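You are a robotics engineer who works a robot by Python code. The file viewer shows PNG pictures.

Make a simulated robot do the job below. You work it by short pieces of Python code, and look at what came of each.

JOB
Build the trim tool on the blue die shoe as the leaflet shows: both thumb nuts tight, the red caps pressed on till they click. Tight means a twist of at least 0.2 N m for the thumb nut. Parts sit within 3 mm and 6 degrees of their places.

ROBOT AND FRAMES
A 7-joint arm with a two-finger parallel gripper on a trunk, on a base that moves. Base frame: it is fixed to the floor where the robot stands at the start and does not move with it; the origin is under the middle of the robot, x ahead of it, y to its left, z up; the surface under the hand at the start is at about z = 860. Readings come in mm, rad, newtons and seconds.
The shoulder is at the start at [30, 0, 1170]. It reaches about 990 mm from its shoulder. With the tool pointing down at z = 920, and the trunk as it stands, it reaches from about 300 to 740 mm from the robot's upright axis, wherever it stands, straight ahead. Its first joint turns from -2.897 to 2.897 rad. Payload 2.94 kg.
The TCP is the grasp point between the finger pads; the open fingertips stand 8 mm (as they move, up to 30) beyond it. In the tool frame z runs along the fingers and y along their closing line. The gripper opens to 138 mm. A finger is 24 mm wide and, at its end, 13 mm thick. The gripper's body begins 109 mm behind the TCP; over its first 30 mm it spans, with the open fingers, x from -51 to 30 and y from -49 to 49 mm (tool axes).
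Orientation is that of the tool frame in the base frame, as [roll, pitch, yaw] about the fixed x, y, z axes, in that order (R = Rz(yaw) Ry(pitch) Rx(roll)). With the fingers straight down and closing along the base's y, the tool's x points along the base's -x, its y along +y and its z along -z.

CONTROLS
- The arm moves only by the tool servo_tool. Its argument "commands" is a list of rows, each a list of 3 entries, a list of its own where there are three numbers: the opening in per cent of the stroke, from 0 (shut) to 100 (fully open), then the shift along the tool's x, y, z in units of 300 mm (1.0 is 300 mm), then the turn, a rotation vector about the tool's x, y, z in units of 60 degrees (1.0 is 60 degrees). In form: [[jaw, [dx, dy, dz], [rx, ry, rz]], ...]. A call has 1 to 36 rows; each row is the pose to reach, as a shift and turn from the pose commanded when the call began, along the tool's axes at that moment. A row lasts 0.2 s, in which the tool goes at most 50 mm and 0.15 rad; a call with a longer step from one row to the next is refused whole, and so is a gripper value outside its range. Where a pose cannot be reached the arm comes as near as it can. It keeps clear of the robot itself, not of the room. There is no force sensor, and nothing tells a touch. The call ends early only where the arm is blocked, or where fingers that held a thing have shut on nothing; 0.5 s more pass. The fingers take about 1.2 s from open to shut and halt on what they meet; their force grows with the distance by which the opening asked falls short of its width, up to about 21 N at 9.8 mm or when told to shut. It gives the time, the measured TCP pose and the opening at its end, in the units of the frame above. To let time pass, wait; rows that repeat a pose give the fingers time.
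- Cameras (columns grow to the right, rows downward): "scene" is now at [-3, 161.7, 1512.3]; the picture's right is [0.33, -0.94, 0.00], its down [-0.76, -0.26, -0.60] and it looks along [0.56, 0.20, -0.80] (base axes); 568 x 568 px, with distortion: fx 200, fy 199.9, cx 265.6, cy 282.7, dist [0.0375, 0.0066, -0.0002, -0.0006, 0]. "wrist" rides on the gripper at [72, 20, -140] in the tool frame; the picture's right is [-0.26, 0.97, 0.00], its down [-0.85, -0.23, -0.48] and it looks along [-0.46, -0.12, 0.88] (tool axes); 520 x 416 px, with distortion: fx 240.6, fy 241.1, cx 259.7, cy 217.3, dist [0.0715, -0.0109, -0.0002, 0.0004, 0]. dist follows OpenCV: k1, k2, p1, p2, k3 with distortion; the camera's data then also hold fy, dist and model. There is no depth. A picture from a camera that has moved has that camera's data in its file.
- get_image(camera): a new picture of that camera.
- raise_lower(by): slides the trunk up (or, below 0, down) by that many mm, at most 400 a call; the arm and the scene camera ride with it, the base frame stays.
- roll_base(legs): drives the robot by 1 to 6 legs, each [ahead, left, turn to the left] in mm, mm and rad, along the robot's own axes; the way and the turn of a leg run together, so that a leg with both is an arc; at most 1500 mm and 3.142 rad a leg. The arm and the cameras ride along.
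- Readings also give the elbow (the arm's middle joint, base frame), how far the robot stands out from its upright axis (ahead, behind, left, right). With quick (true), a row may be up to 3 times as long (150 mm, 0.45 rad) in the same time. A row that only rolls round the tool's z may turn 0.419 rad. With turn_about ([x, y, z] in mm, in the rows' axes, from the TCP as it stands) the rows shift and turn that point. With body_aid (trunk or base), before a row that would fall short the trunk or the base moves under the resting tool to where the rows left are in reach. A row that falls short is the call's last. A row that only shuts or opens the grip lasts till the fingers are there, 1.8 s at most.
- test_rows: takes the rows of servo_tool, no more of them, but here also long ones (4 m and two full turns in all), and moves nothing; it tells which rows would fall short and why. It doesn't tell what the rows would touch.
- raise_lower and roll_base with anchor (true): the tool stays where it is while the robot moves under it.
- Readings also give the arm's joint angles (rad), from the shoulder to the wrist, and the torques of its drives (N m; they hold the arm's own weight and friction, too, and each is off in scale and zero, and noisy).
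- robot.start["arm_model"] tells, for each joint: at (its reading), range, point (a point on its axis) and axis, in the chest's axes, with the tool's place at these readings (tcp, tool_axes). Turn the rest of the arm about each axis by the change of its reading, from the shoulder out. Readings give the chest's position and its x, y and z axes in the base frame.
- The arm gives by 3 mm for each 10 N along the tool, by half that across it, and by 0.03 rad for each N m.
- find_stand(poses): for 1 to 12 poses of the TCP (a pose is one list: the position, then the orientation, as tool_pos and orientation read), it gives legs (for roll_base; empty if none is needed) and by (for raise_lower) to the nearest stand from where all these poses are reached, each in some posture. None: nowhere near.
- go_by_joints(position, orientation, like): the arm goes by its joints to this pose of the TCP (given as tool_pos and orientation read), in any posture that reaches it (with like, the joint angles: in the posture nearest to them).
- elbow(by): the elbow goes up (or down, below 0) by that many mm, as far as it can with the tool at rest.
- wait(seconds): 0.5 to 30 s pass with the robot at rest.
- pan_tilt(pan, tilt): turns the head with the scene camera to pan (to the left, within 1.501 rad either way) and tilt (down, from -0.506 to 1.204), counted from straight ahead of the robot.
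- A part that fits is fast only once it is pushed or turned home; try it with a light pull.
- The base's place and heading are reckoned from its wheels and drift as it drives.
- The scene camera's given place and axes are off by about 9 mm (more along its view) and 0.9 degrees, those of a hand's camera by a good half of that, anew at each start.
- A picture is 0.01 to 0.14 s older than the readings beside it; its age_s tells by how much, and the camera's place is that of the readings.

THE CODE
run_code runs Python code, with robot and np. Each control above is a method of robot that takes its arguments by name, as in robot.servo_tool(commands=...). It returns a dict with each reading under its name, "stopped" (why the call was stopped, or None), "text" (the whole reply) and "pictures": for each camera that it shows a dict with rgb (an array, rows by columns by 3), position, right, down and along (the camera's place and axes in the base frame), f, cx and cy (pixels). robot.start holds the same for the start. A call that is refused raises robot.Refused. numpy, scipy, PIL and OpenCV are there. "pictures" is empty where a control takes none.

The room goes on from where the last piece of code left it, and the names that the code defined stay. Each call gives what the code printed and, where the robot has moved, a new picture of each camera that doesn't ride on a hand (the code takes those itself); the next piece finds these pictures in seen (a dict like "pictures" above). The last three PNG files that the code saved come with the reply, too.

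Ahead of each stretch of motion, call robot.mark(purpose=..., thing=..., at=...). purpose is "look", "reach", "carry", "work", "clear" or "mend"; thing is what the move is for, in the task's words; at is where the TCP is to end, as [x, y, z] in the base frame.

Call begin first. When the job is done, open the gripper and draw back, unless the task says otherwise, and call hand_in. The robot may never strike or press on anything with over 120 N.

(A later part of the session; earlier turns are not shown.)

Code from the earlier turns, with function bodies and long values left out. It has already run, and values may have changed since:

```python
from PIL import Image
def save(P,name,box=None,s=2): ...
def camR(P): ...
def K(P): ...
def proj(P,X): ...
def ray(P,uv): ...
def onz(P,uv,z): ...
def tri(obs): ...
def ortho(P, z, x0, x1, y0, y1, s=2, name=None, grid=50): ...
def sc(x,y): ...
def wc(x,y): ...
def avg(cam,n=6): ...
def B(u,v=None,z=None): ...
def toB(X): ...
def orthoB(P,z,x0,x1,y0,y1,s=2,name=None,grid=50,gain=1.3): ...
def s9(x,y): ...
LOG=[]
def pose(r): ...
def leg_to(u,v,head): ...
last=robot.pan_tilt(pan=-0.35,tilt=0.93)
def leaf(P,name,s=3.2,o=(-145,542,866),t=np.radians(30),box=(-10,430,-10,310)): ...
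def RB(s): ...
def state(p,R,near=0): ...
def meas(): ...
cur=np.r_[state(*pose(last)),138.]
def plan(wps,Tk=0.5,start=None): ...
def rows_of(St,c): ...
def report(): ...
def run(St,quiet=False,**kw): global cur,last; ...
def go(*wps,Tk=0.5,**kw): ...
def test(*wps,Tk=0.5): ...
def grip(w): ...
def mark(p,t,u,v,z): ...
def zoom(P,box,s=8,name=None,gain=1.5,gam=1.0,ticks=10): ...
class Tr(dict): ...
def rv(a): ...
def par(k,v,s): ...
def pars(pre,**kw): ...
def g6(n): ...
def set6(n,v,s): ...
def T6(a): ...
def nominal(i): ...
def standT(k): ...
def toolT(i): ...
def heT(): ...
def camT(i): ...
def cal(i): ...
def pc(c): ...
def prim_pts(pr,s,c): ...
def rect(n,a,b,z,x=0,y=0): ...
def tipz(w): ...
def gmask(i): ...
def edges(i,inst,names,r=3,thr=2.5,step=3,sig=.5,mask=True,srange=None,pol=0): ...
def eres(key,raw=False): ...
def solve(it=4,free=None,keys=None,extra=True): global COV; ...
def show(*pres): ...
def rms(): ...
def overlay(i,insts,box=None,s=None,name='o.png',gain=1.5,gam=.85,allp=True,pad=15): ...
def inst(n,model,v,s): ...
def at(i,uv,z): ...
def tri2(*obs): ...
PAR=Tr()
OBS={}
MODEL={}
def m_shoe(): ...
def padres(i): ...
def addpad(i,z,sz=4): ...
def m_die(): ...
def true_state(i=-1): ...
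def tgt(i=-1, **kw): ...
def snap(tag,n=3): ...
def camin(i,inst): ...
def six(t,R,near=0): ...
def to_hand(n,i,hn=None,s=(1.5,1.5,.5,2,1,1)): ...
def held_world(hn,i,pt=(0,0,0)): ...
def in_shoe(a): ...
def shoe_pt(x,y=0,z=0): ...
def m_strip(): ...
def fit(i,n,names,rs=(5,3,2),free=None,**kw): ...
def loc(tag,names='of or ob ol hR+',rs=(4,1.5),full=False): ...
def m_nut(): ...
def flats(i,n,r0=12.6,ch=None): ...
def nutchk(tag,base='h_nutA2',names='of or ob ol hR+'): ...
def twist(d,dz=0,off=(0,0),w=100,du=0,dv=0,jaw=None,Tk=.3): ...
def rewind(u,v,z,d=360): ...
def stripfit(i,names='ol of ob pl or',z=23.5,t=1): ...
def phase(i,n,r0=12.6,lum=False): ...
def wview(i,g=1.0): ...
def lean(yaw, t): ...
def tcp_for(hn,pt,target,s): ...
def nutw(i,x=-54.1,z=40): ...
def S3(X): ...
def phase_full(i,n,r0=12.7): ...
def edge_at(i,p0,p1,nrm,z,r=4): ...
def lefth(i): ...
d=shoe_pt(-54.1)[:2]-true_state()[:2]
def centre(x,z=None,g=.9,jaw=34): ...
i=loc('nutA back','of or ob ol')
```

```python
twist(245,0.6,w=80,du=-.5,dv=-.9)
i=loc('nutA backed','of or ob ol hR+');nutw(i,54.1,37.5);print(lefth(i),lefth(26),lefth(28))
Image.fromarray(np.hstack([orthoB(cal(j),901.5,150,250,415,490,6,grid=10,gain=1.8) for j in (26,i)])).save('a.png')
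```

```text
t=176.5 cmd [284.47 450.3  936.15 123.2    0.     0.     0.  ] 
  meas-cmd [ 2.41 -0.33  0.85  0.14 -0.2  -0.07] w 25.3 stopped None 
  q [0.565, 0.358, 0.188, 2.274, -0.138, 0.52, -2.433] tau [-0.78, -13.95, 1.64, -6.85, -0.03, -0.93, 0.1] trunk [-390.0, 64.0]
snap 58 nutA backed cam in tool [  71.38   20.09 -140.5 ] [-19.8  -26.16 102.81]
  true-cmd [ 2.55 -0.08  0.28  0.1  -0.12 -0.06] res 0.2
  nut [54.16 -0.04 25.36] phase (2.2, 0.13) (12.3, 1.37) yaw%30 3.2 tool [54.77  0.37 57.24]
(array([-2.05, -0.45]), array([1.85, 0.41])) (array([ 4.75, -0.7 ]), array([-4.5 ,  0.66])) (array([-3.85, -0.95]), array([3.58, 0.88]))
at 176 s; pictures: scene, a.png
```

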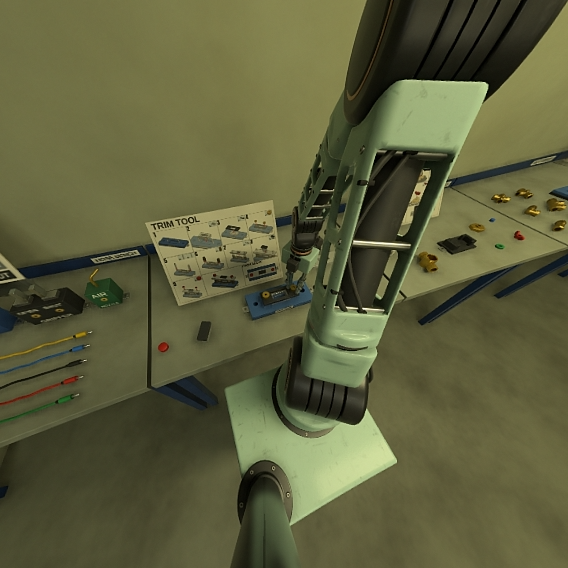

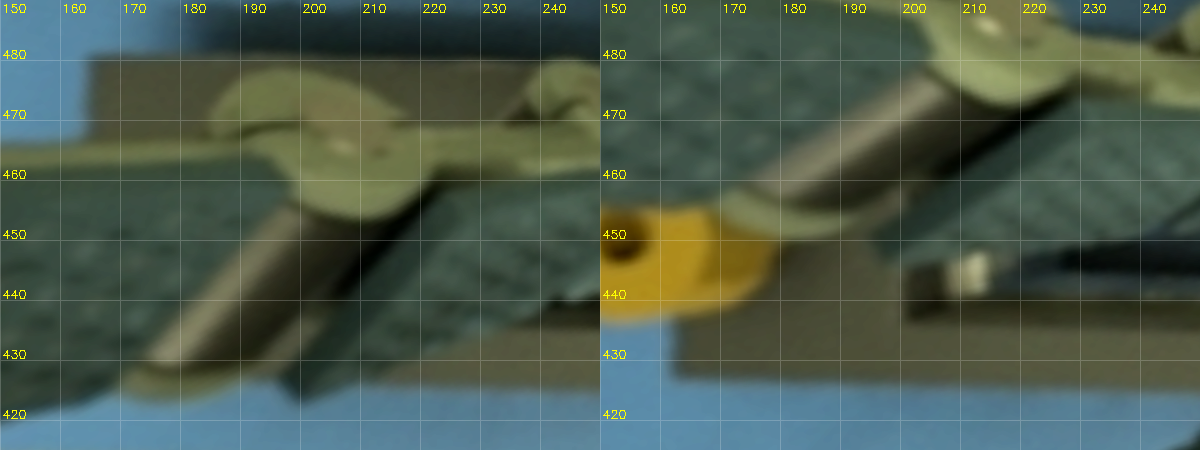

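```python
for j in (18,22,24,26,28,29,47,58):
    c=S3(camT(j)[0]);print(j,'right edge',[round(edge_at(j,(69.7,a),(69.7,b),(1,0),22.3,4),2) for a,b in((5,12),(15,24))],'slope',round((69.7-c[0])/(c[2]-22.3),2),'left',lefth(j)[0],'front',[round(edge_at(j,(a,-26.3),(a+10,-26.3),(0,1),22.3,3),2) for a in (-62,-20,20)])
```

```text
18 right edge [np.float64(2.6), np.float64(2.5)] slope -0.26 left [ 3.95 -0.35] front [np.float64(-2.55), np.float64(0.3), np.float64(0.25)]
22 right edge [np.float64(2.4), np.float64(2.4)] slope -0.27 left [-5.35 -0.25] front [np.float64(1.3), np.float64(0.3), np.float64(0.2)]
24 right edge [np.float64(2.75), np.float64(2.55)] slope -0.28 left [ 3.8 -0.1] front [np.float64(-2.4), np.float64(0.4), np.float64(0.3)]
26 right edge [np.float64(2.55), np.float64(2.55)] slope -0.28 left [ 4.75 -0.7 ] front [np.float64(-2.45), np.float64(0.2), np.float64(0.15)]
28 right edge [np.float64(2.7), np.float64(2.65)] slope -0.29 left [-3.85 -0.95] front [np.float64(-1.4), np.float64(0.2), np.float64(0.15)]
29 right edge [np.float64(2.4), np.float64(-1.7)] slope -0.28 left [ 3.6  -1.15] front [np.float64(-0.75), np.float64(1.6), np.float64(2.25)]
47 right edge [np.float64(0.75), np.float64(0.65)] slope -0.15 left [-3.65 -3.9 ] front [np.float64(-0.95), np.float64(1.2), np.float64(0.1)]
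58 right edge [np.float64(2.1), np.float64(1.9)] slope -0.33 left [-2.05 -0.45] front [np.float64(-0.15), np.float64(-0.2), np.float64(0.45)]
at 176 s; pictures: none, as the robot has not moved
```

```python
mark('work','the second thumb nut, turning it tight',178,452.8,936)
go(dict(jaw=42,t=.3),Tk=.1,quiet=True)
go(dict(z=974,sp=110,dyaw=5),dict(u=177.2,v=452.7,yaw=157,sp=150),dict(z=943.0,sp=60),Tk=.4)
i=loc('at nutB','of or ob ol hL+')
inst('nb','nut',[*shoe_pt(-54.1,0,43.2),0,0,0],(1,1,.5,0,3,3));fit(i,'nb','tf hole+ bn',rs=(3,1.5));print(in_shoe(g6('nb')),phase(i,'nb'));OBS.pop((i,'nb'))
nutw(i,-54.1,43)
Image.fromarray(np.hstack([zoom(LOG[j],(210,165,290,235),7,gam=.7) for j in (44,i)])).save('b.png')
```

```text
t=179.7 cmd [177.2 452.7 943.  157.    0.    0.   42. ] 
  meas-cmd [ 1.22  0.63  0.7  -0.2  -0.04  0.05] w 41.3 stopped None 
  q [0.438, 0.307, 0.377, 2.353, -0.227, 0.513, -2.628] tau [0.35, -11.89, 1.37, -5.13, -0.25, -0.11, 0.12] trunk [-390.0, 64.0]
snap 59 at nutB cam in tool [  73.68   20.31 -139.49] [-19.73 -25.89 102.81]
  true-cmd [ 1.31  1.02 -0.03 -0.21  0.05  0.05] res 0.21
[-53.85   0.22  43.5    1.59  -0.27   0.07] (11.4, 0.08)
  nut [-54.04   0.04  30.11] phase (11.5, 0.08) (11.2, 0.13) yaw%30 7.0 tool [-53.8    0.87  63.79]
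at 180 s; pictures: scene, b.png
```

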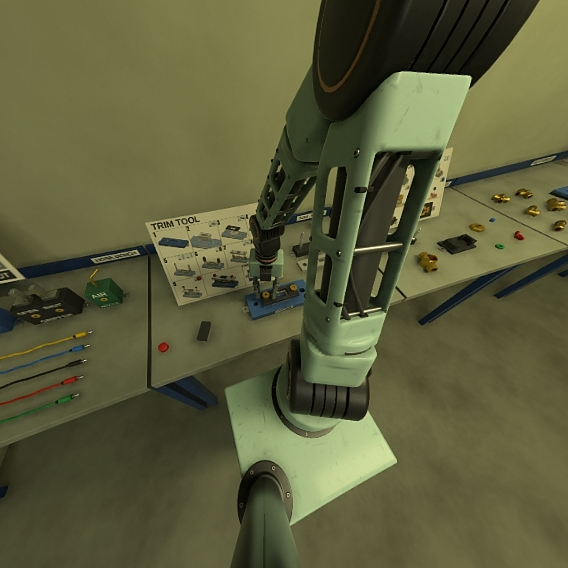

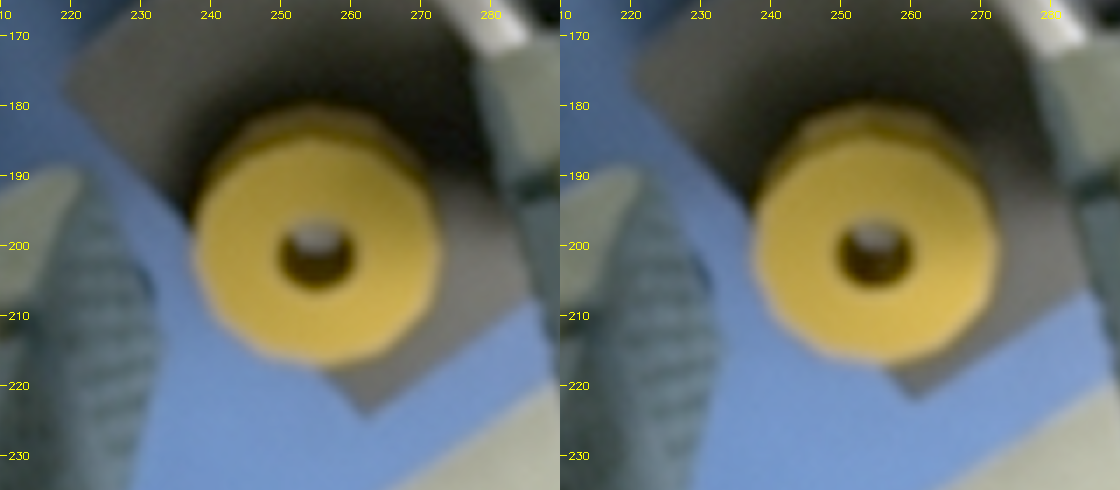

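```python
go(dict(du=-.3,dv=-.7,dz=-1.0,yaw=161,jaw=34,t=.2),Tk=.1,quiet=True);grip(0)
go(dict(dz=-1.6,dyaw=-8,t=.2),dict(dz=-.6,dyaw=-352,w=110),Tk=.3)
i=loc('nutB r1','of or ob ol');nutw(i,z=41.7)
rewind(176.9,452.4,940.9)
twist(-360,-1.4,w=112)
i=loc('nutB r2','of or ob ol');nutw(i,z=40.5)
Image.fromarray(np.hstack([zoom(LOG[j],(210,165,290,235),6,gam=.7) for j in (i-2,i-1,i)])).save('b.png')
```

```text
t=181.2 cmd [176.9 452.  942.  161.    0.    0.    0. ] 
  meas-cmd [1.22 0.44 0.2  0.04 0.03 0.09] w 25.1 stopped None 
  q [0.452, 0.309, 0.393, 2.356, -0.239, 0.511, -2.688] tau [0.31, -11.34, 1.02, -5.42, -0.23, -0.02, 0.11] trunk [-390.0, 64.0]
t=185.4 cmd [ 176.9  452.   939.8 -199.     0.     0.     0. ] 
  meas-cmd [ 3.1   0.04  1.9  -0.13  0.3  -0.01] w 25.1 stopped None 
  q [-0.852, 0.532, -1.077, 2.361, 0.805, 0.67, 2.625] tau [-0.25, -8.83, -2.83, -4.8, -0.1, 0.11, 0.19] trunk [-390.0, 64.0]
snap 60 nutB r1 cam in tool [  71.63   18.25 -139.27] [-19.84 -26.12 102.77]
  true-cmd [ 1.57  0.24  1.18 -0.13  0.33  0.08] res 0.27
  nut [-53.95  -0.09  29.17] phase (12.6, 0.09) (12.0, 1.58) yaw%30 11.0 tool [-53.8   -0.62  61.8 ]
t=190.8 cmd [176.9 452.4 940.9 161.    0.    0.    0. ] 
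  meas-cmd [ 2.48 -0.09  0.2  -0.02 -0.13  0.14] w 25.3 stopped None 
  q [0.447, 0.312, 0.384, 2.353, -0.232, 0.511, -2.698] tau [-0.68, -11.51, 1.26, -5.63, -0.23, 0.01, 0.18] trunk [-390.0, 64.0]
t=194.8 cmd [ 176.9  452.4  939.5 -199.     0.     0.     0. ] 
  meas-cmd [ 1.24  0.32  1.1  -0.07  0.25  0.01] w 25.3 stopped None 
  q [-0.836, 0.525, -1.058, 2.36, 0.794, 0.663, 2.634] tau [-0.34, -8.94, -3.36, -5.53, -0.06, -0.22, 0.16] trunk [-390.0, 64.0]
snap 61 nutB r2 cam in tool [  72.67   19.99 -139.14] [-19.9  -26.13 102.76]
  true-cmd [ 1.51  0.35  0.42 -0.03  0.24  0.06] res 0.22
  nut [-54.01  -0.02  27.66] phase (11.3, 0.07) (-6.2, 6.47) yaw%30 11.0 tool [-53.87  -0.11  60.74]
at 195 s; pictures: scene, b.png
```

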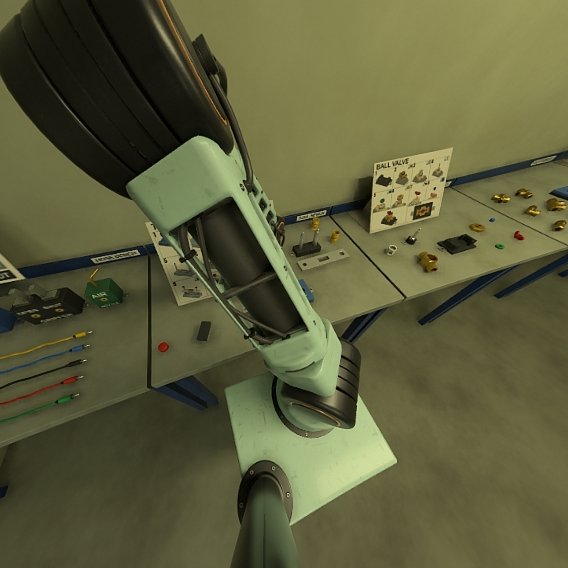

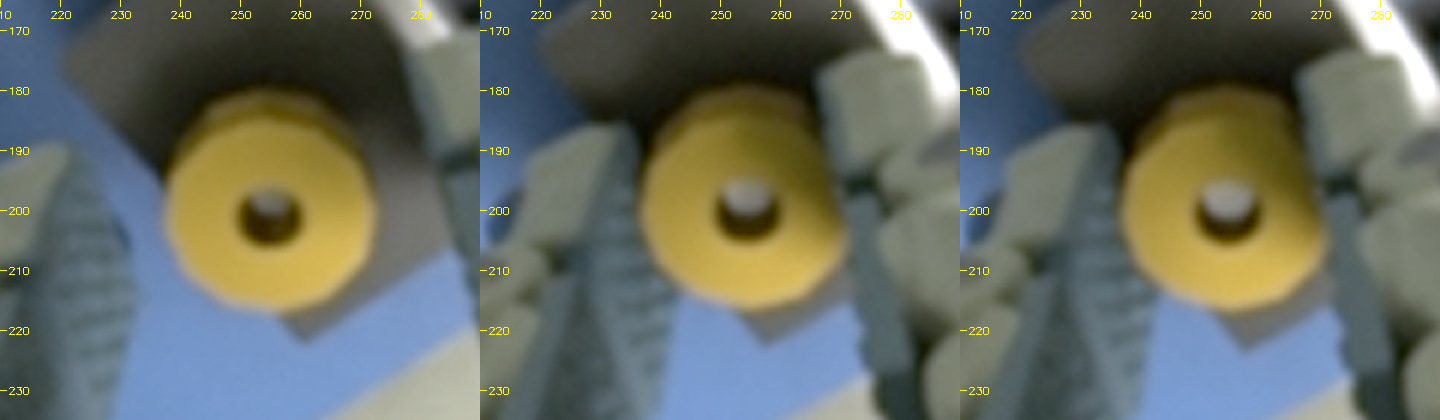

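```python
rewind(176.8,452.4,939.7)
twist(-360,-1.3,w=112)
i=loc('nutB r3','of or ob ol');nutw(i,z=39.3)
rewind(176.8,452.4,937.9)
twist(-360,-1.3,w=112)
i=loc('nutB r4','of or ob ol');nutw(i,z=38)
Image.fromarray(np.hstack([zoom(LOG[j],(210,165,290,235),6,gam=.7) for j in (i-2,i-1,i)])).save('b.png')
```

```text
t=200.8 cmd [176.8 452.4 939.7 161.    0.    0.    0. ] 
  meas-cmd [ 0.89  0.08  1.1   0.1  -0.03 -0.09] w 25.1 stopped None 
  q [0.463, 0.319, 0.407, 2.356, -0.264, 0.506, -2.669] tau [-0.24, -11.0, 2.08, -5.15, -0.22, -0.11, 0.15] trunk [-390.0, 64.0]
t=204.8 cmd [ 176.8  452.4  938.4 -199.     0.     0.     0. ] 
  meas-cmd [ 2.91  0.31 -0.4  -0.36 -0.06  0.18] w 25.1 stopped None 
  q [-0.841, 0.545, -1.068, 2.353, 0.813, 0.681, 2.62] tau [-0.44, -9.79, -3.06, -6.9, 0.56, -0.55, 0.1] trunk [-390.0, 64.0]
snap 62 nutB r3 cam in tool [  71.37   18.68 -140.39] [-19.83 -26.13 102.81]
  true-cmd [ 1.85  0.57  0.12 -0.31 -0.02  0.25] res 0.22
  nut [-54.    -0.03  26.19] phase (10.9, 0.07) (-10.7, 1.97) yaw%30 11.0 tool [-53.64   0.11  59.34]
t=211.1 cmd [176.8 452.4 937.9 161.    0.    0.    0. ] 
  meas-cmd [ 1.15 -0.23  0.8  -0.02 -0.08  0.12] w 25.3 stopped None 
  q [0.475, 0.321, 0.417, 2.358, -0.267, 0.503, -2.663] tau [0.62, -11.52, 1.65, -5.28, -0.31, 0.05, 0.21] trunk [-390.0, 64.0]
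t=215.1 cmd [ 176.8  452.4  936.6 -199.     0.     0.     0. ] 
  meas-cmd [ 2.61  0.19 -0.   -0.24  0.17 -0.02] w 25.3 stopped None 
  q [-0.841, 0.546, -1.059, 2.363, 0.827, 0.663, 2.609] tau [-0.89, -10.17, -2.65, -5.65, 0.41, 0.2, 0.18] trunk [-390.0, 64.0]
snap 63 nutB r4 cam in tool [  71.74   19.39 -139.9 ] [-19.84 -25.95 102.75]
  true-cmd [ 1.6  -0.11 -0.16 -0.2   0.22  0.01] res 0.23
  nut [-53.99  -0.04  24.93] phase (10.7, 0.06) (13.5, 1.01) yaw%30 11.0 tool [-53.86  -0.57  57.26]
at 215 s; pictures: scene, b.png
```

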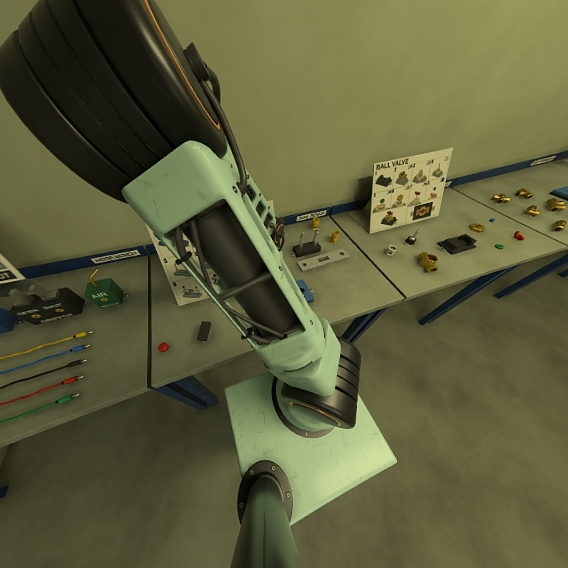

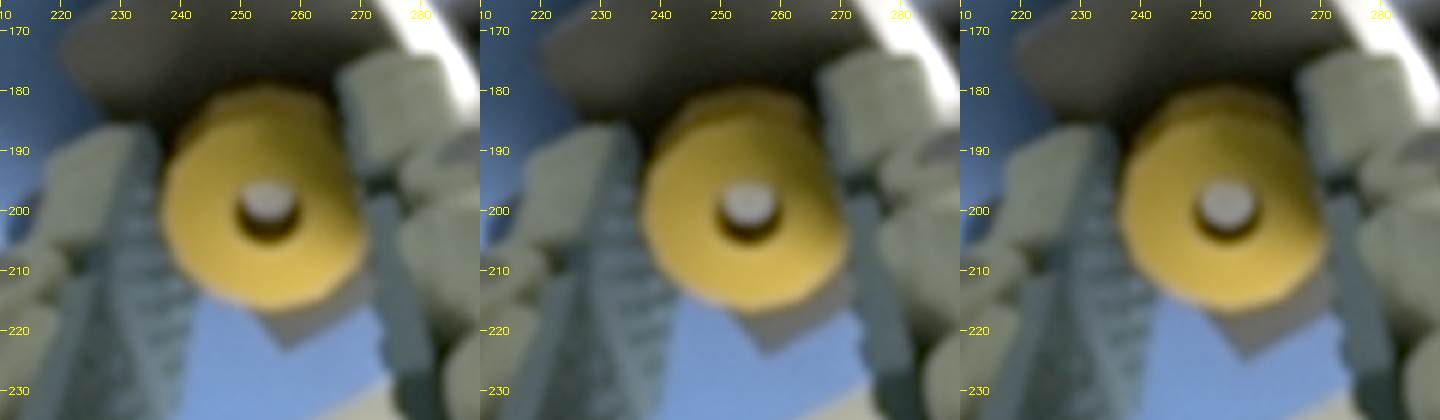

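```python
rewind(176.7,452.7,935.9,d=300)
def tighten(x,n=8,step=20):
    for k in range(n):
        twist(-step,-.05,w=60,Tk=.15)
        i=loc('tighten','of or ob ol');nutw(i,x,37.5);ph=phase(i,'nb');lag=(ph[0]-cur[3]+8)%30-8;print('>>> lag',round(lag,1),'tau7',last['joint torques'][6],'w',last['gripper_width'])
        if lag>5 or last['gripper_width']>25.65: break
    return i
i=tighten(-54.1)
Image.fromarray(np.hstack([zoom(LOG[j],(210,165,290,235),6,gam=.7) for j in (i-2,i-1,i)])).save('b.png')
```

```text
t=220.0 cmd [176.7 452.7 935.9 101.    0.    0.    0. ] 
  meas-cmd [ 1.14  0.55 -0.5  -0.12 -0.08  0.22] w 25.2 stopped None 
  q [0.244, 0.311, 0.168, 2.36, -0.108, 0.478, -1.761] tau [0.19, -11.36, 1.01, -4.48, -0.22, 0.22, 0.13] trunk [-390.0, 64.0]
t=220.9 cmd [176.7  452.7  935.85  81.     0.     0.     0.  ] 
  meas-cmd [-0.47 -0.64 -0.55  0.34  0.16  0.03] w 25.2 stopped None 
  q [0.176, 0.307, 0.093, 2.36, -0.056, 0.475, -1.47] tau [0.98, -11.49, -1.09, -4.89, -0.36, 0.31, 0.16] trunk [-390.0, 64.0]
snap 64 tighten cam in tool [  73.1    19.36 -140.52] [-20.03 -26.01 102.73]
  true-cmd [ 0.21  0.1  -0.55  0.36  0.15  0.07] res 0.09
  nut [-54.1   -0.09  24.99] phase (-10.1, 0.11) (9.5, 4.82) yaw%30 -9.0 tool [-55.37  -0.1   56.12]
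>>> lag -1.1 tau7 0.16 w 25.2
t=221.9 cmd [176.7 452.7 935.8  61.    0.    0.    0. ] 
  meas-cmd [-0.3  -0.37 -0.6   0.06  0.19  0.16] w 25.2 stopped None 
  q [0.106, 0.307, 0.016, 2.36, -0.002, 0.471, -1.169] tau [0.76, -11.27, -0.13, -5.02, -0.18, -0.01, 0.3] trunk [-390.0, 64.0]
snap 65 tighten cam in tool [  73.75   17.27 -140.12] [-20.05 -26.03 102.67]
  true-cmd [ 0.69  0.75 -0.71  0.1   0.21  0.23] res 0.11
  nut [-54.03  -0.02  24.66] phase (-1.4, 0.07) (13.4, 0.75) yaw%30 1.0 tool [-54.91   0.56  55.91]
>>> lag -2.4 tau7 0.3 w 25.2
t=222.8 cmd [176.7  452.7  935.75  41.     0.     0.     0.  ] 
  meas-cmd [ 1.48 -0.34 -1.85  0.35  0.07  0.09] w 25.6 stopped None 
  q [0.033, 0.309, -0.065, 2.36, 0.045, 0.473, -0.869] tau [1.04, -12.09, 0.15, -5.68, 0.01, 0.01, 0.27] trunk [-390.0, 64.0]
snap 66 tighten cam in tool [  72.59   18.88 -141.94] [-19.9  -26.11 102.71]
  true-cmd [ 1.52  0.39 -1.13  0.35  0.12  0.11] res 0.13
  nut [-54.04  -0.04  24.8 ] phase (-8.6, 0.02) (-8.3, 0.14) yaw%30 11.0 tool [-54.07   0.22  55.44]
>>> lag 10.4 tau7 0.27 w 25.6
at 223 s; pictures: scene, b.png
```

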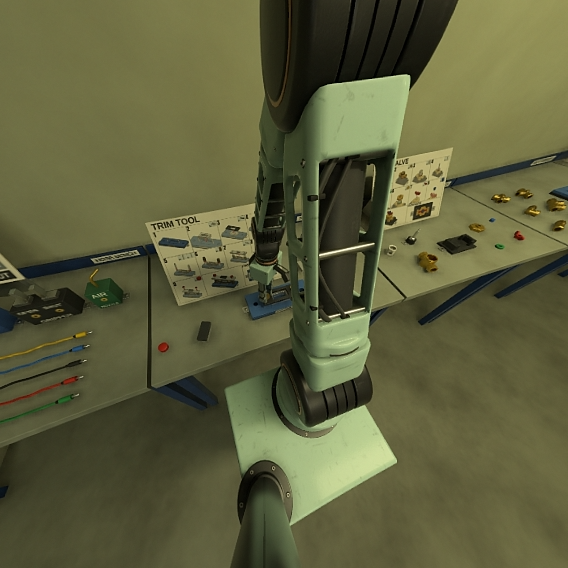

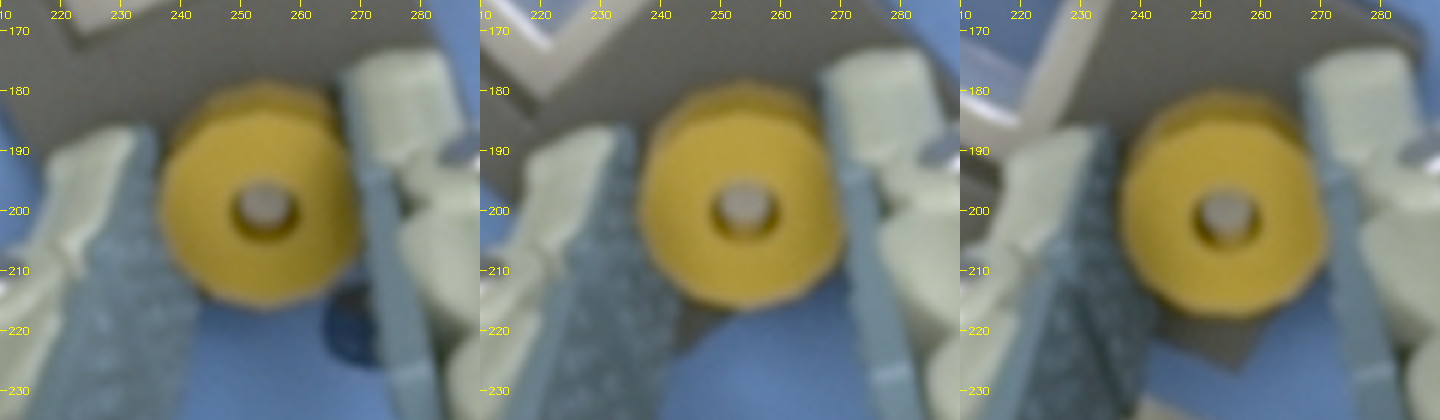

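```python
for st in (17,8,12):
    twist(-st,0,w=40,Tk=.15)
    i=loc('tighten','of or ob ol');nutw(i,-54.1,37.5)
Image.fromarray(np.hstack([orthoB(cal(j),916.8,161,195,436,470,10,grid=0,gain=1.8)[:338,:338] for j in (i-3,i-2,i-1,i)])).save('b.png')
```

```text
t=223.8 cmd [176.7  452.7  935.75  24.     0.     0.     0.  ] 
  meas-cmd [ 1.4   0.24 -2.15 -0.01  0.19 -0.01] w 25.6 stopped None 
  q [-0.031, 0.311, -0.133, 2.36, 0.089, 0.469, -0.607] tau [-0.35, -11.7, 0.46, -4.83, -0.24, 0.6, 0.22] trunk [-390.0, 64.0]
snap 67 tighten cam in tool [  72.12   19.73 -141.45] [-19.98 -25.97 102.71]
  true-cmd [ 1.02  1.16 -1.6   0.03  0.21  0.05] res 0.09
  nut [-54.1   -0.05  24.94] phase (-10.8, 0.09) (-13.5, 0.15) yaw%30 -6.0 tool [-54.59   0.98  54.97]
t=224.6 cmd [176.7  452.7  935.75  16.     0.     0.     0.  ] 
  meas-cmd [ 1.52  0.08 -2.15  0.48  0.17 -0.16] w 25.1 stopped None 
  q [-0.061, 0.314, -0.164, 2.36, 0.108, 0.471, -0.489] tau [-0.39, -12.61, 0.97, -3.97, 0.54, 0.79, 0.45] trunk [-390.0, 64.0]
snap 68 tighten cam in tool [  71.82   19.5  -141.31] [-19.94 -25.93 102.89]
  true-cmd [ 1.01  0.97 -1.79  0.4   0.16 -0.07] res 0.1
  nut [-54.12  -0.04  24.56] phase (-13.5, 0.06) (-11.8, 0.05) yaw%30 -14.0 tool [-54.59   0.79  54.78]
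t=225.4 cmd [176.7  452.7  935.75   4.     0.     0.     0.  ] 
  meas-cmd [ 2.37  0.78 -1.25  0.17 -0.39 -0.18] w 25.8 stopped None 
  q [-0.106, 0.319, -0.213, 2.354, 0.138, 0.483, -0.304] tau [-0.43, -13.12, 0.65, -4.7, 0.23, 0.36, 0.31] trunk [-390.0, 64.0]
snap 69 tighten cam in tool [  73.31   19.54 -139.54] [-19.93 -26.04 102.76]
  true-cmd [ 1.25  0.45 -1.81  0.15 -0.37 -0.1 ] res 0.09
  nut [-54.17  -0.01  24.91] phase (-10.4, 0.07) (-12.9, 0.11) yaw%30 4.0 tool [-54.34   0.28  54.76]
at 225 s; pictures: scene, b.png
```

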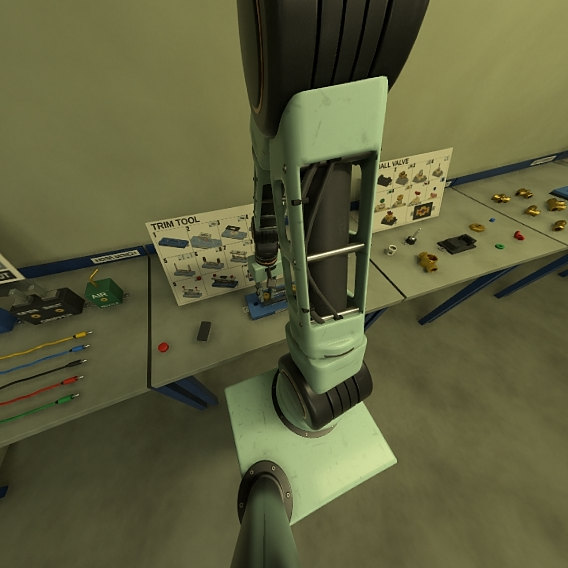

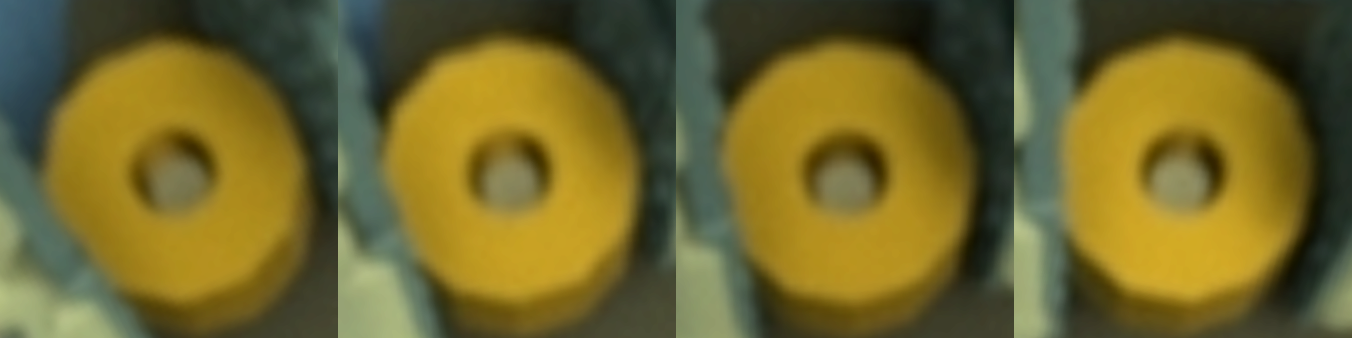

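```python
mark('work','the first thumb nut, turning it tight',286,450,935)
go(dict(jaw=42,t=.3),Tk=.1,quiet=True)
go(dict(z=968,sp=110,dyaw=8),dict(u=284.0,v=449.6,yaw=56,sp=150),dict(z=936.2,yaw=63,sp=60),Tk=.4)
i=loc('at nutA','of or ob ol hR+');nutw(i,54.1,38)
centre(54.1,56.4);grip(0)
i=tighten(54.1,step=18)
Image.fromarray(np.hstack([zoom(LOG[j],(210,165,290,235),6,gam=.7) for j in (i-2,i-1,i)])).save('b.png')
```

```text
t=228.9 cmd [284.  449.6 936.2  63.    0.    0.   42. ] 
  meas-cmd [ 1.27 -0.82  0.9  -0.11 -0.23  0.12] w 41.6 stopped None 
  q [0.326, 0.353, -0.079, 2.279, 0.054, 0.515, -1.559] tau [0.55, -13.19, 0.45, -5.05, -0.28, -0.06, 0.17] trunk [-390.0, 64.0]
snap 70 at nutA cam in tool [  72.46   19.63 -139.11] [-19.96 -26.03 102.71]
  true-cmd [ 1.36 -0.42 -0.25 -0.08 -0.21  0.12] res 0.13
  nut [54.18 -0.05 25.34] phase (1.2, 0.06) (3.1, 0.09) yaw%30 3.0 tool [53.14 -0.72 56.77]
t=230.3 cmd [284.88 450.23 935.87  63.     0.     0.     0.  ] 
  meas-cmd [ 1.26  0.95 -0.47 -0.11 -0.23  0.12] w 25.3 stopped None 
  q [0.326, 0.354, -0.077, 2.276, 0.054, 0.517, -1.559] tau [0.22, -12.26, 0.18, -5.15, -0.26, 0.13, 0.1] trunk [-390.0, 64.0]
t=231.3 cmd [284.88 450.23 935.82  45.     0.     0.     0.  ] 
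  meas-cmd [ 1.43  1.22 -0.42  0.13 -0.11  0.19] w 25.3 stopped None 
  q [0.265, 0.356, -0.147, 2.276, 0.106, 0.518, -1.295] tau [0.13, -12.76, -0.41, -4.33, -0.23, 0.47, 0.21] trunk [-390.0, 64.0]
snap 71 tighten cam in tool [  72.93   20.23 -140.6 ] [-19.84 -25.99 102.79]
  true-cmd [ 1.09  0.5  -0.13  0.12 -0.13  0.19] res 0.11
  nut [54.18 -0.02 25.29] phase (11.6, 0.08) (-0.9, 1.09) yaw%30 -15.0 tool [53.71  0.84 56.51]
>>> lag -3.4 tau7 0.21 w 25.3
t=232.3 cmd [284.88 450.23 935.77  27.     0.     0.     0.  ] 
  meas-cmd [ 1.93 -0.18 -0.37  0.08  0.09  0.21] w 25.3 stopped None 
  q [0.204, 0.361, -0.216, 2.276, 0.159, 0.52, -1.03] tau [0.0, -10.63, -0.34, -3.88, -0.17, 0.63, 0.29] trunk [-390.0, 64.0]
snap 72 tighten cam in tool [  71.97   19.99 -140.77] [-19.73 -25.94 102.89]
  true-cmd [ 1.2   0.52 -0.08 -0.03  0.03  0.2 ] res 0.1
  nut [54.13 -0.04 25.25] phase (-5.7, 0.08) (11.5, 0.26) yaw%30 -3.0 tool [53.82  0.87 56.5 ]
>>> lag -2.7 tau7 0.29 w 25.3
t=233.3 cmd [284.88 450.23 935.72   9.     0.     0.     0.  ] 
  meas-cmd [ 2.07 -0.19 -0.52  0.04  0.41 -0.03] w 25.3 stopped None 
  q [0.103, 0.368, -0.33, 2.283, 0.243, 0.515, -0.794] tau [0.94, -11.11, -0.83, -3.05, -0.23, 0.66, 0.33] trunk [-390.0, 64.0]
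snap 73 tighten cam in tool [  72.54   19.04 -141.54] [-19.86 -26.02 102.74]
  true-cmd [ 1.39  0.32 -0.14  0.01  0.41 -0.01] res 0.14
  nut [54.13 -0.05 25.07] phase (7.2, 0.04) (-4.4, 0.02) yaw%30 9.0 tool [54.01  0.68 56.39]
>>> lag -1.8 tau7 0.33 w 25.3
t=234.2 cmd [284.88 450.23 935.67  -9.     0.     0.     0.  ] 
  meas-cmd [ 2.43 -0.16 -0.57  0.16  0.22 -0.07] w 25.3 stopped None 
  q [0.037, 0.38, -0.401, 2.278, 0.293, 0.525, -0.525] tau [-0.79, -11.63, -0.48, -4.06, 0.18, 0.27, 0.34] trunk [-390.0, 64.0]
snap 74 tighten cam in tool [  71.97   20.87 -140.3 ] [-19.9  -25.97 102.8 ]
  true-cmd [ 1.52  0.43 -0.33  0.16  0.21 -0.04] res 0.12
  nut [54.1  -0.04 25.07] phase (-2.9, 0.1) (-8.9, 0.02) yaw%30 -9.0 tool [54.14  0.78 56.16]
>>> lag 6.1 tau7 0.34 w 25.3
at 234 s; pictures: scene, b.png
```

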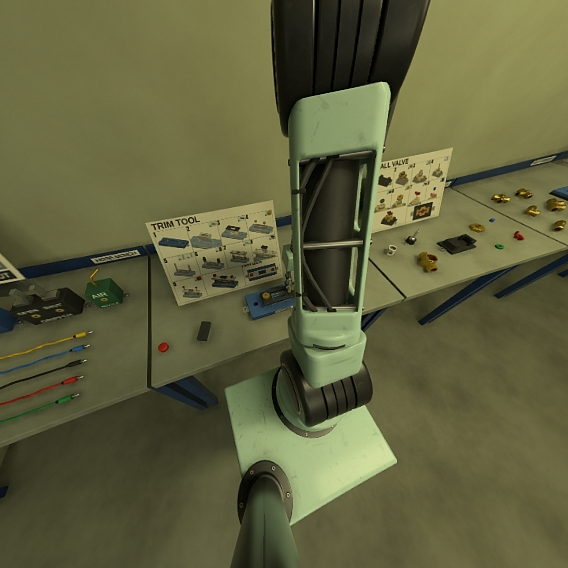

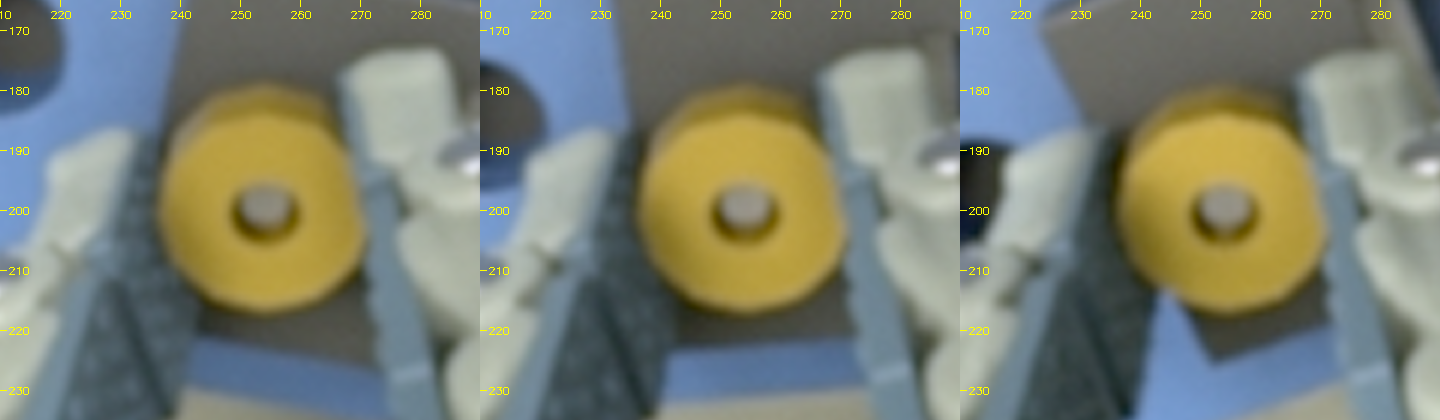

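```python
js=[]
for k in range(5):
    twist(-13,-.05,w=40,Tk=.15,dv=-.3 if k==0 else 0)
    i=loc('tighten','of or ob ol');nutw(i,54.1,37.7);js.append(i)
    if last['gripper_width']>25.6: break
Image.fromarray(np.hstack([orthoB(cal(j),917,269.4,303.4,433,467,7,grid=0,gain=1.8)[:236,:236] for j in [js[0]-1]+js])).save('b.png')
```

```text
t=235.0 cmd [284.88 449.93 935.62 -22.     0.     0.     0.  ] 
  meas-cmd [ 2.51  0.2  -0.62  0.5   0.06 -0.31] w 25.3 stopped None 
  q [-0.014, 0.387, -0.456, 2.279, 0.328, 0.531, -0.333] tau [-0.83, -12.28, 0.06, -5.39, 0.3, 0.46, 0.36] trunk [-390.0, 64.0]
snap 75 tighten cam in tool [  73.15   20.42 -140.42] [-20.07 -26.08 102.74]
  true-cmd [ 1.49  0.75 -0.28  0.49  0.16 -0.29] res 0.11
  nut [54.06  0.01 24.74] phase (10.8, 0.08) (11.6, 0.05) yaw%30 8.0 tool [54.11  0.81 56.16]
t=235.9 cmd [284.88 449.93 935.57 -35.     0.     0.     0.  ] 
  meas-cmd [ 1.85  0.7   0.03  0.49 -0.21 -0.31] w 25.7 stopped None 
  q [-0.059, 0.401, -0.508, 2.274, 0.367, 0.545, -0.14] tau [-1.08, -12.1, 0.36, -4.28, 0.66, 0.87, 0.44] trunk [-390.0, 64.0]
snap 76 tighten cam in tool [  71.72   18.55 -139.13] [-19.91 -25.9  102.9 ]
  true-cmd [ 1.87  0.88 -0.47  0.41 -0.19 -0.21] res 0.17
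  nut [54.08  0.02 24.74] phase (3.2, 0.09) (2.4, 0.16) yaw%30 -5.0 tool [54.49  0.95 55.91]
at 236 s; pictures: scene, b.png
```

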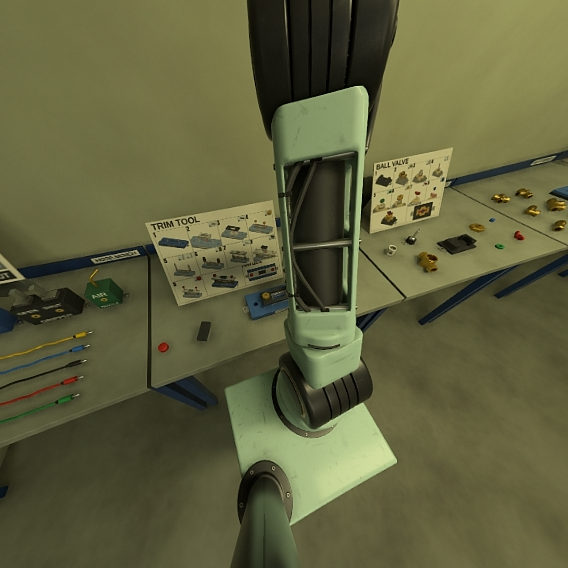

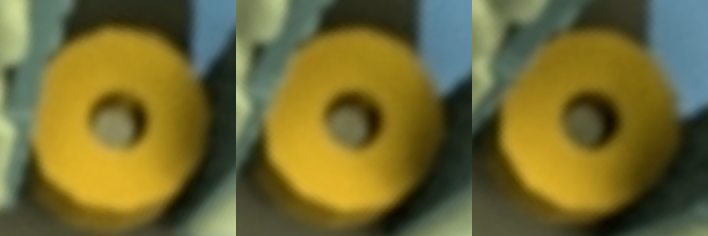

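```python
twist(-27,0,w=40,Tk=.15)
i=loc('tighten','of or ob ol');nutw(i,54.1,37.7);print(lefth(i),lefth(27),lefth(21))
zoom(LOG[i],(160,0,420,250),4,'a.png')
# pillars and springs from earlier pictures
zoom(LOG[10],(310,0,470,175),6,'b.png',gain=1.8)
```

```text
t=237.3 cmd [284.88 449.93 935.57 -62.     0.     0.     0.  ] 
  meas-cmd [-0.24 -1.01 -1.67  0.21 -0.22  0.21] w 25.2 stopped None 
  q [-0.145, 0.422, -0.611, 2.278, 0.461, 0.564, 0.246] tau [0.64, -13.86, -2.81, -6.7, 0.0, -0.7, 0.38] trunk [-390.0, 64.0]
snap 77 tighten cam in tool [  70.54   20.22 -139.98] [-19.81 -25.99 102.81]
  true-cmd [ 0.12 -0.65 -1.4   0.17 -0.25  0.25] res 0.16
  nut [54.09  0.02 24.91] phase (-4.5, 0.05) (2.1, 0.25) yaw%30 -2.0 tool [52.78 -0.63 54.99]
(array([-6.  ,  0.15]), array([22.23, -0.56])) (array([ 1.3, -0.7]), array([-4.06,  2.18])) (array([-1.05, -0.85]), array([2.78, 2.25]))
at 237 s; pictures: scene, a.png, b.png
```

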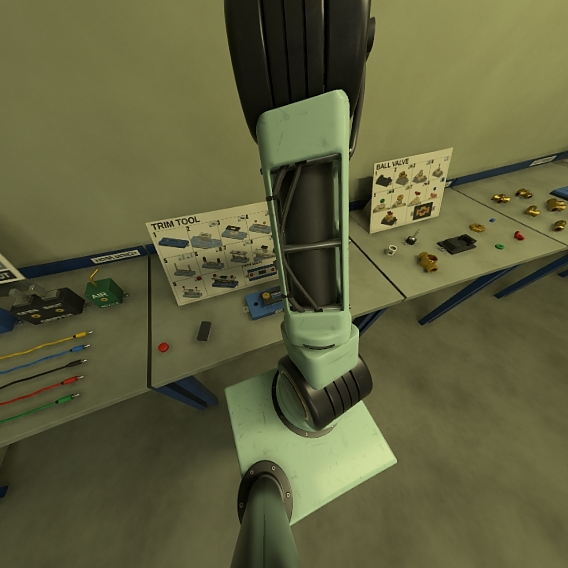

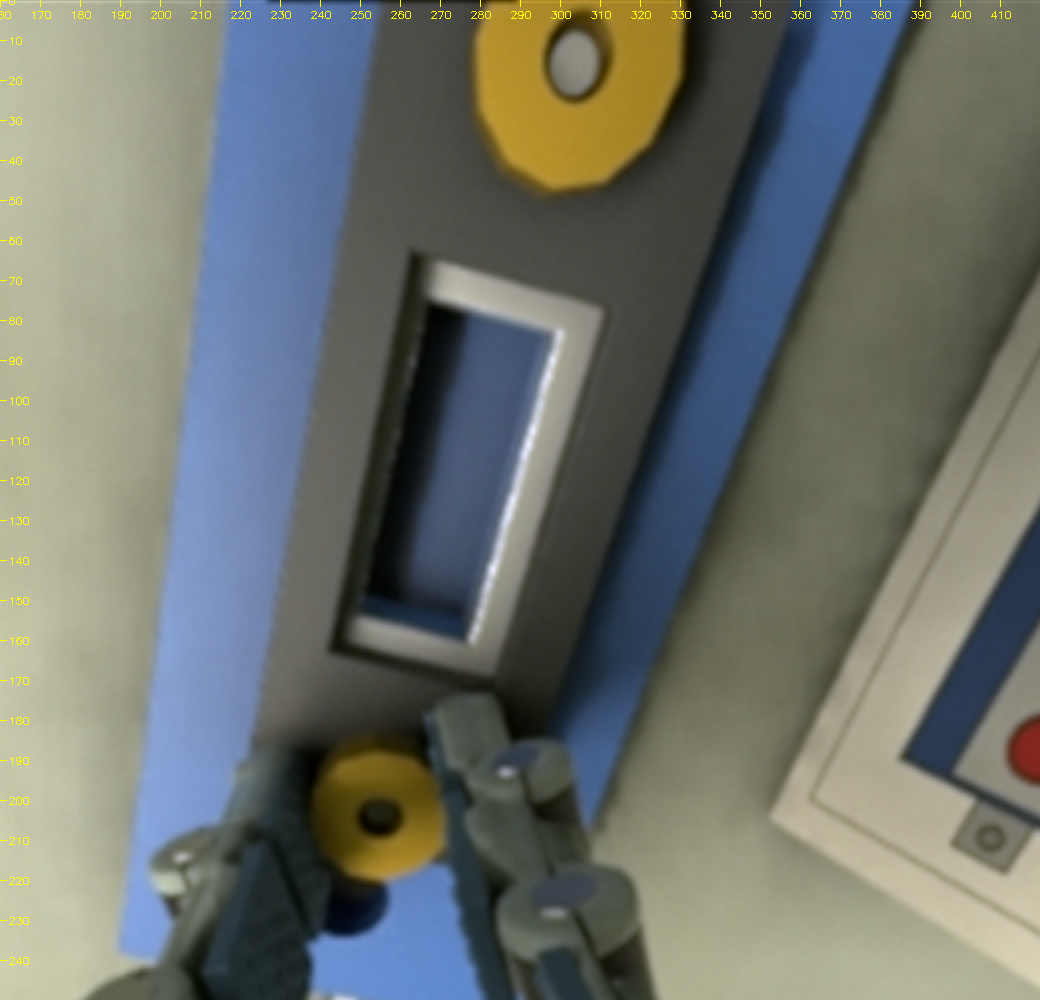

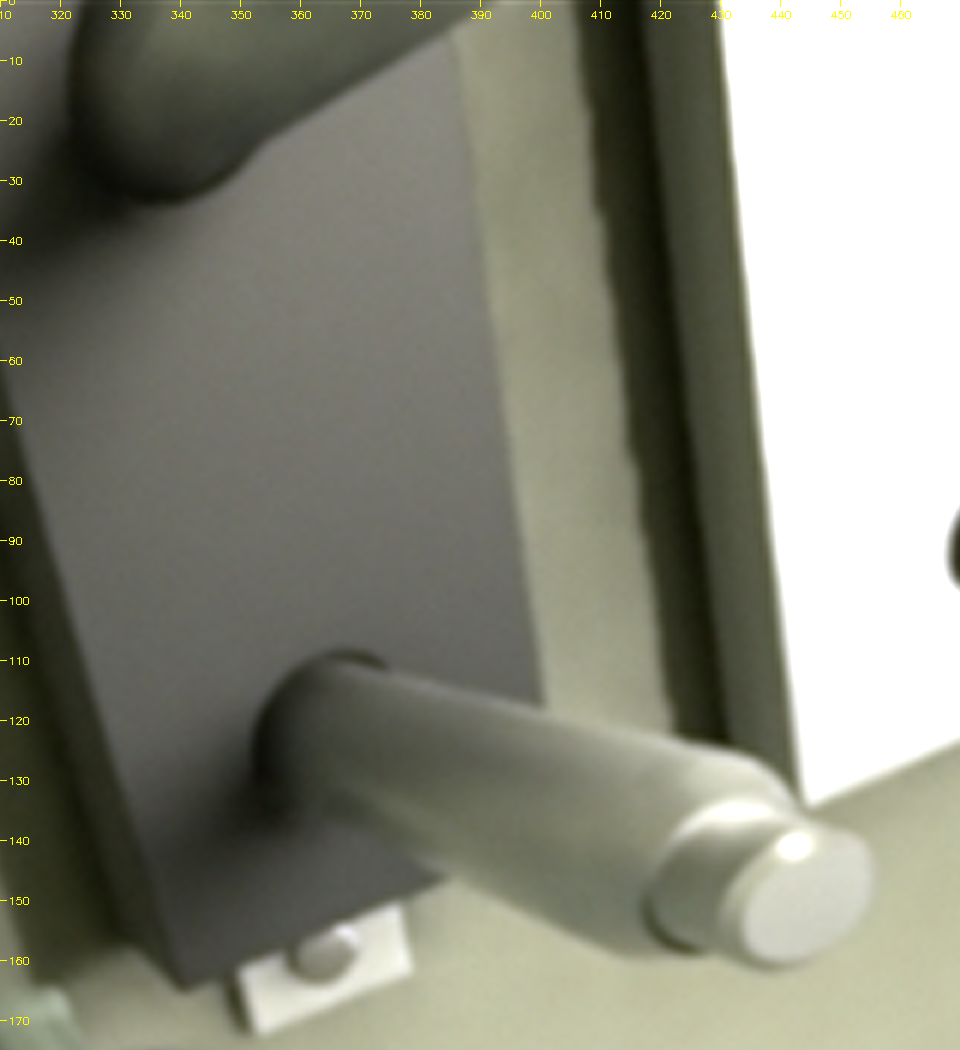

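```python
def mk_pil(pre):
    def m():
        p=lambda k:PAR[pre+'.'+k];q=lambda k:PAR['G.'+k]
        return dict(top=('C',0,0,0,q('rt')),tf=('Cf',0,0,-.5,q('rn')),na=('S',0,0,-q('hn'),-1,q('rn'),1),nb=('S',0,0,-q('hn'),-1,q('rn'),-1),nn=('Cn',0,0,-q('hn'),q('rn')),
          sa=('S',0,0,-80,-20,p('r'),1),sb=('S',0,0,-80,-20,p('r'),-1),la=('S',0,0,-100,-50,p('r'),1),lb=('S',0,0,-100,-50,p('r'),-1),bn=('Cn',0,0,-q('L'),p('r')))
    return m
MODEL['pil1']=mk_pil('G1');MODEL['pil2']=mk_pil('G2')
pars('G',rt=(4.3,1),rn=(5,1),hn=(10,3),L=(108,6));pars('G1',r=(7,1));pars('G2',r=(10,1))
X,e=tri2((10,(444,150)),(0,(311,307)));print(X,e)
inst('pil1','pil1',[*X,0,0,0],(5,5,5,0,1.5,1.5))
for r in (4,2,1.5):
    edges(10,'pil1','tf sa sb nn',r,mask=False);edges(2,'pil1','sa sb',min(r,2),mask=False);edges(0,'pil1','sa sb',1.5,mask=False)
    solve(free=('pil1.','G.','G1.'),keys=[k for k in OBS if k[1]=='pil1'],extra=False,rb=r*.6)
show('pil1','G','G1')
mark('clear','the first thumb nut',285,450,985)
go(dict(jaw=40,t=.3),Tk=.1,quiet=True)
mark('reach','the thin guide pillar',PAR['pil1.0'],PAR['pil1.1'],956)
go(dict(z=985,sp=130,dyaw=8),dict(u=405,v=545,z=1040,yaw=-20),dict(u=PAR['pil1.0']-1,v=PAR['pil1.1'],z=1035,yaw=0,jaw=36),dict(z=1012,sp=70))
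P=snap('over pil1');i=len(LOG)-1
overlay(i,'pil1',(100,60,420,320),s=4,name='a.png');overlay(10,'pil1',name='b.png')
```

```text
[423.54 654.87 974.17] [array([ 0.9, -1. ]), array([ 0.2, -0.1])]
pil1 0=420.85(1.14) 1=652.74(1.14) 2=969.72(2.01) 3=0.00(0.00) 4=-0.85(0.94) 5=-0.23(0.94)
G rt=4.30(1.00) rn=4.73(0.20) hn=11.87(0.75) L=108.00(6.00)
G1 r=7.19(0.12)
t=241.1 cmd [ 419.85  652.74 1012.      0.      0.      0.     36.  ] 
  meas-cmd [ 2.74  0.71 -0.4  -0.13  0.06  0.09] w 36.3 stopped None 
  q [0.23, 0.785, -0.405, 1.283, 0.314, 1.133, -0.67] tau [0.12, -21.57, -2.17, -7.72, -0.26, -0.07, 0.13] trunk [-390.0, 64.0]
snap 78 over pil1 cam in tool [  72.62   20.53 -138.54] [-19.88 -26.11 102.75]
at 241 s; pictures: scene, a.png, b.png
```

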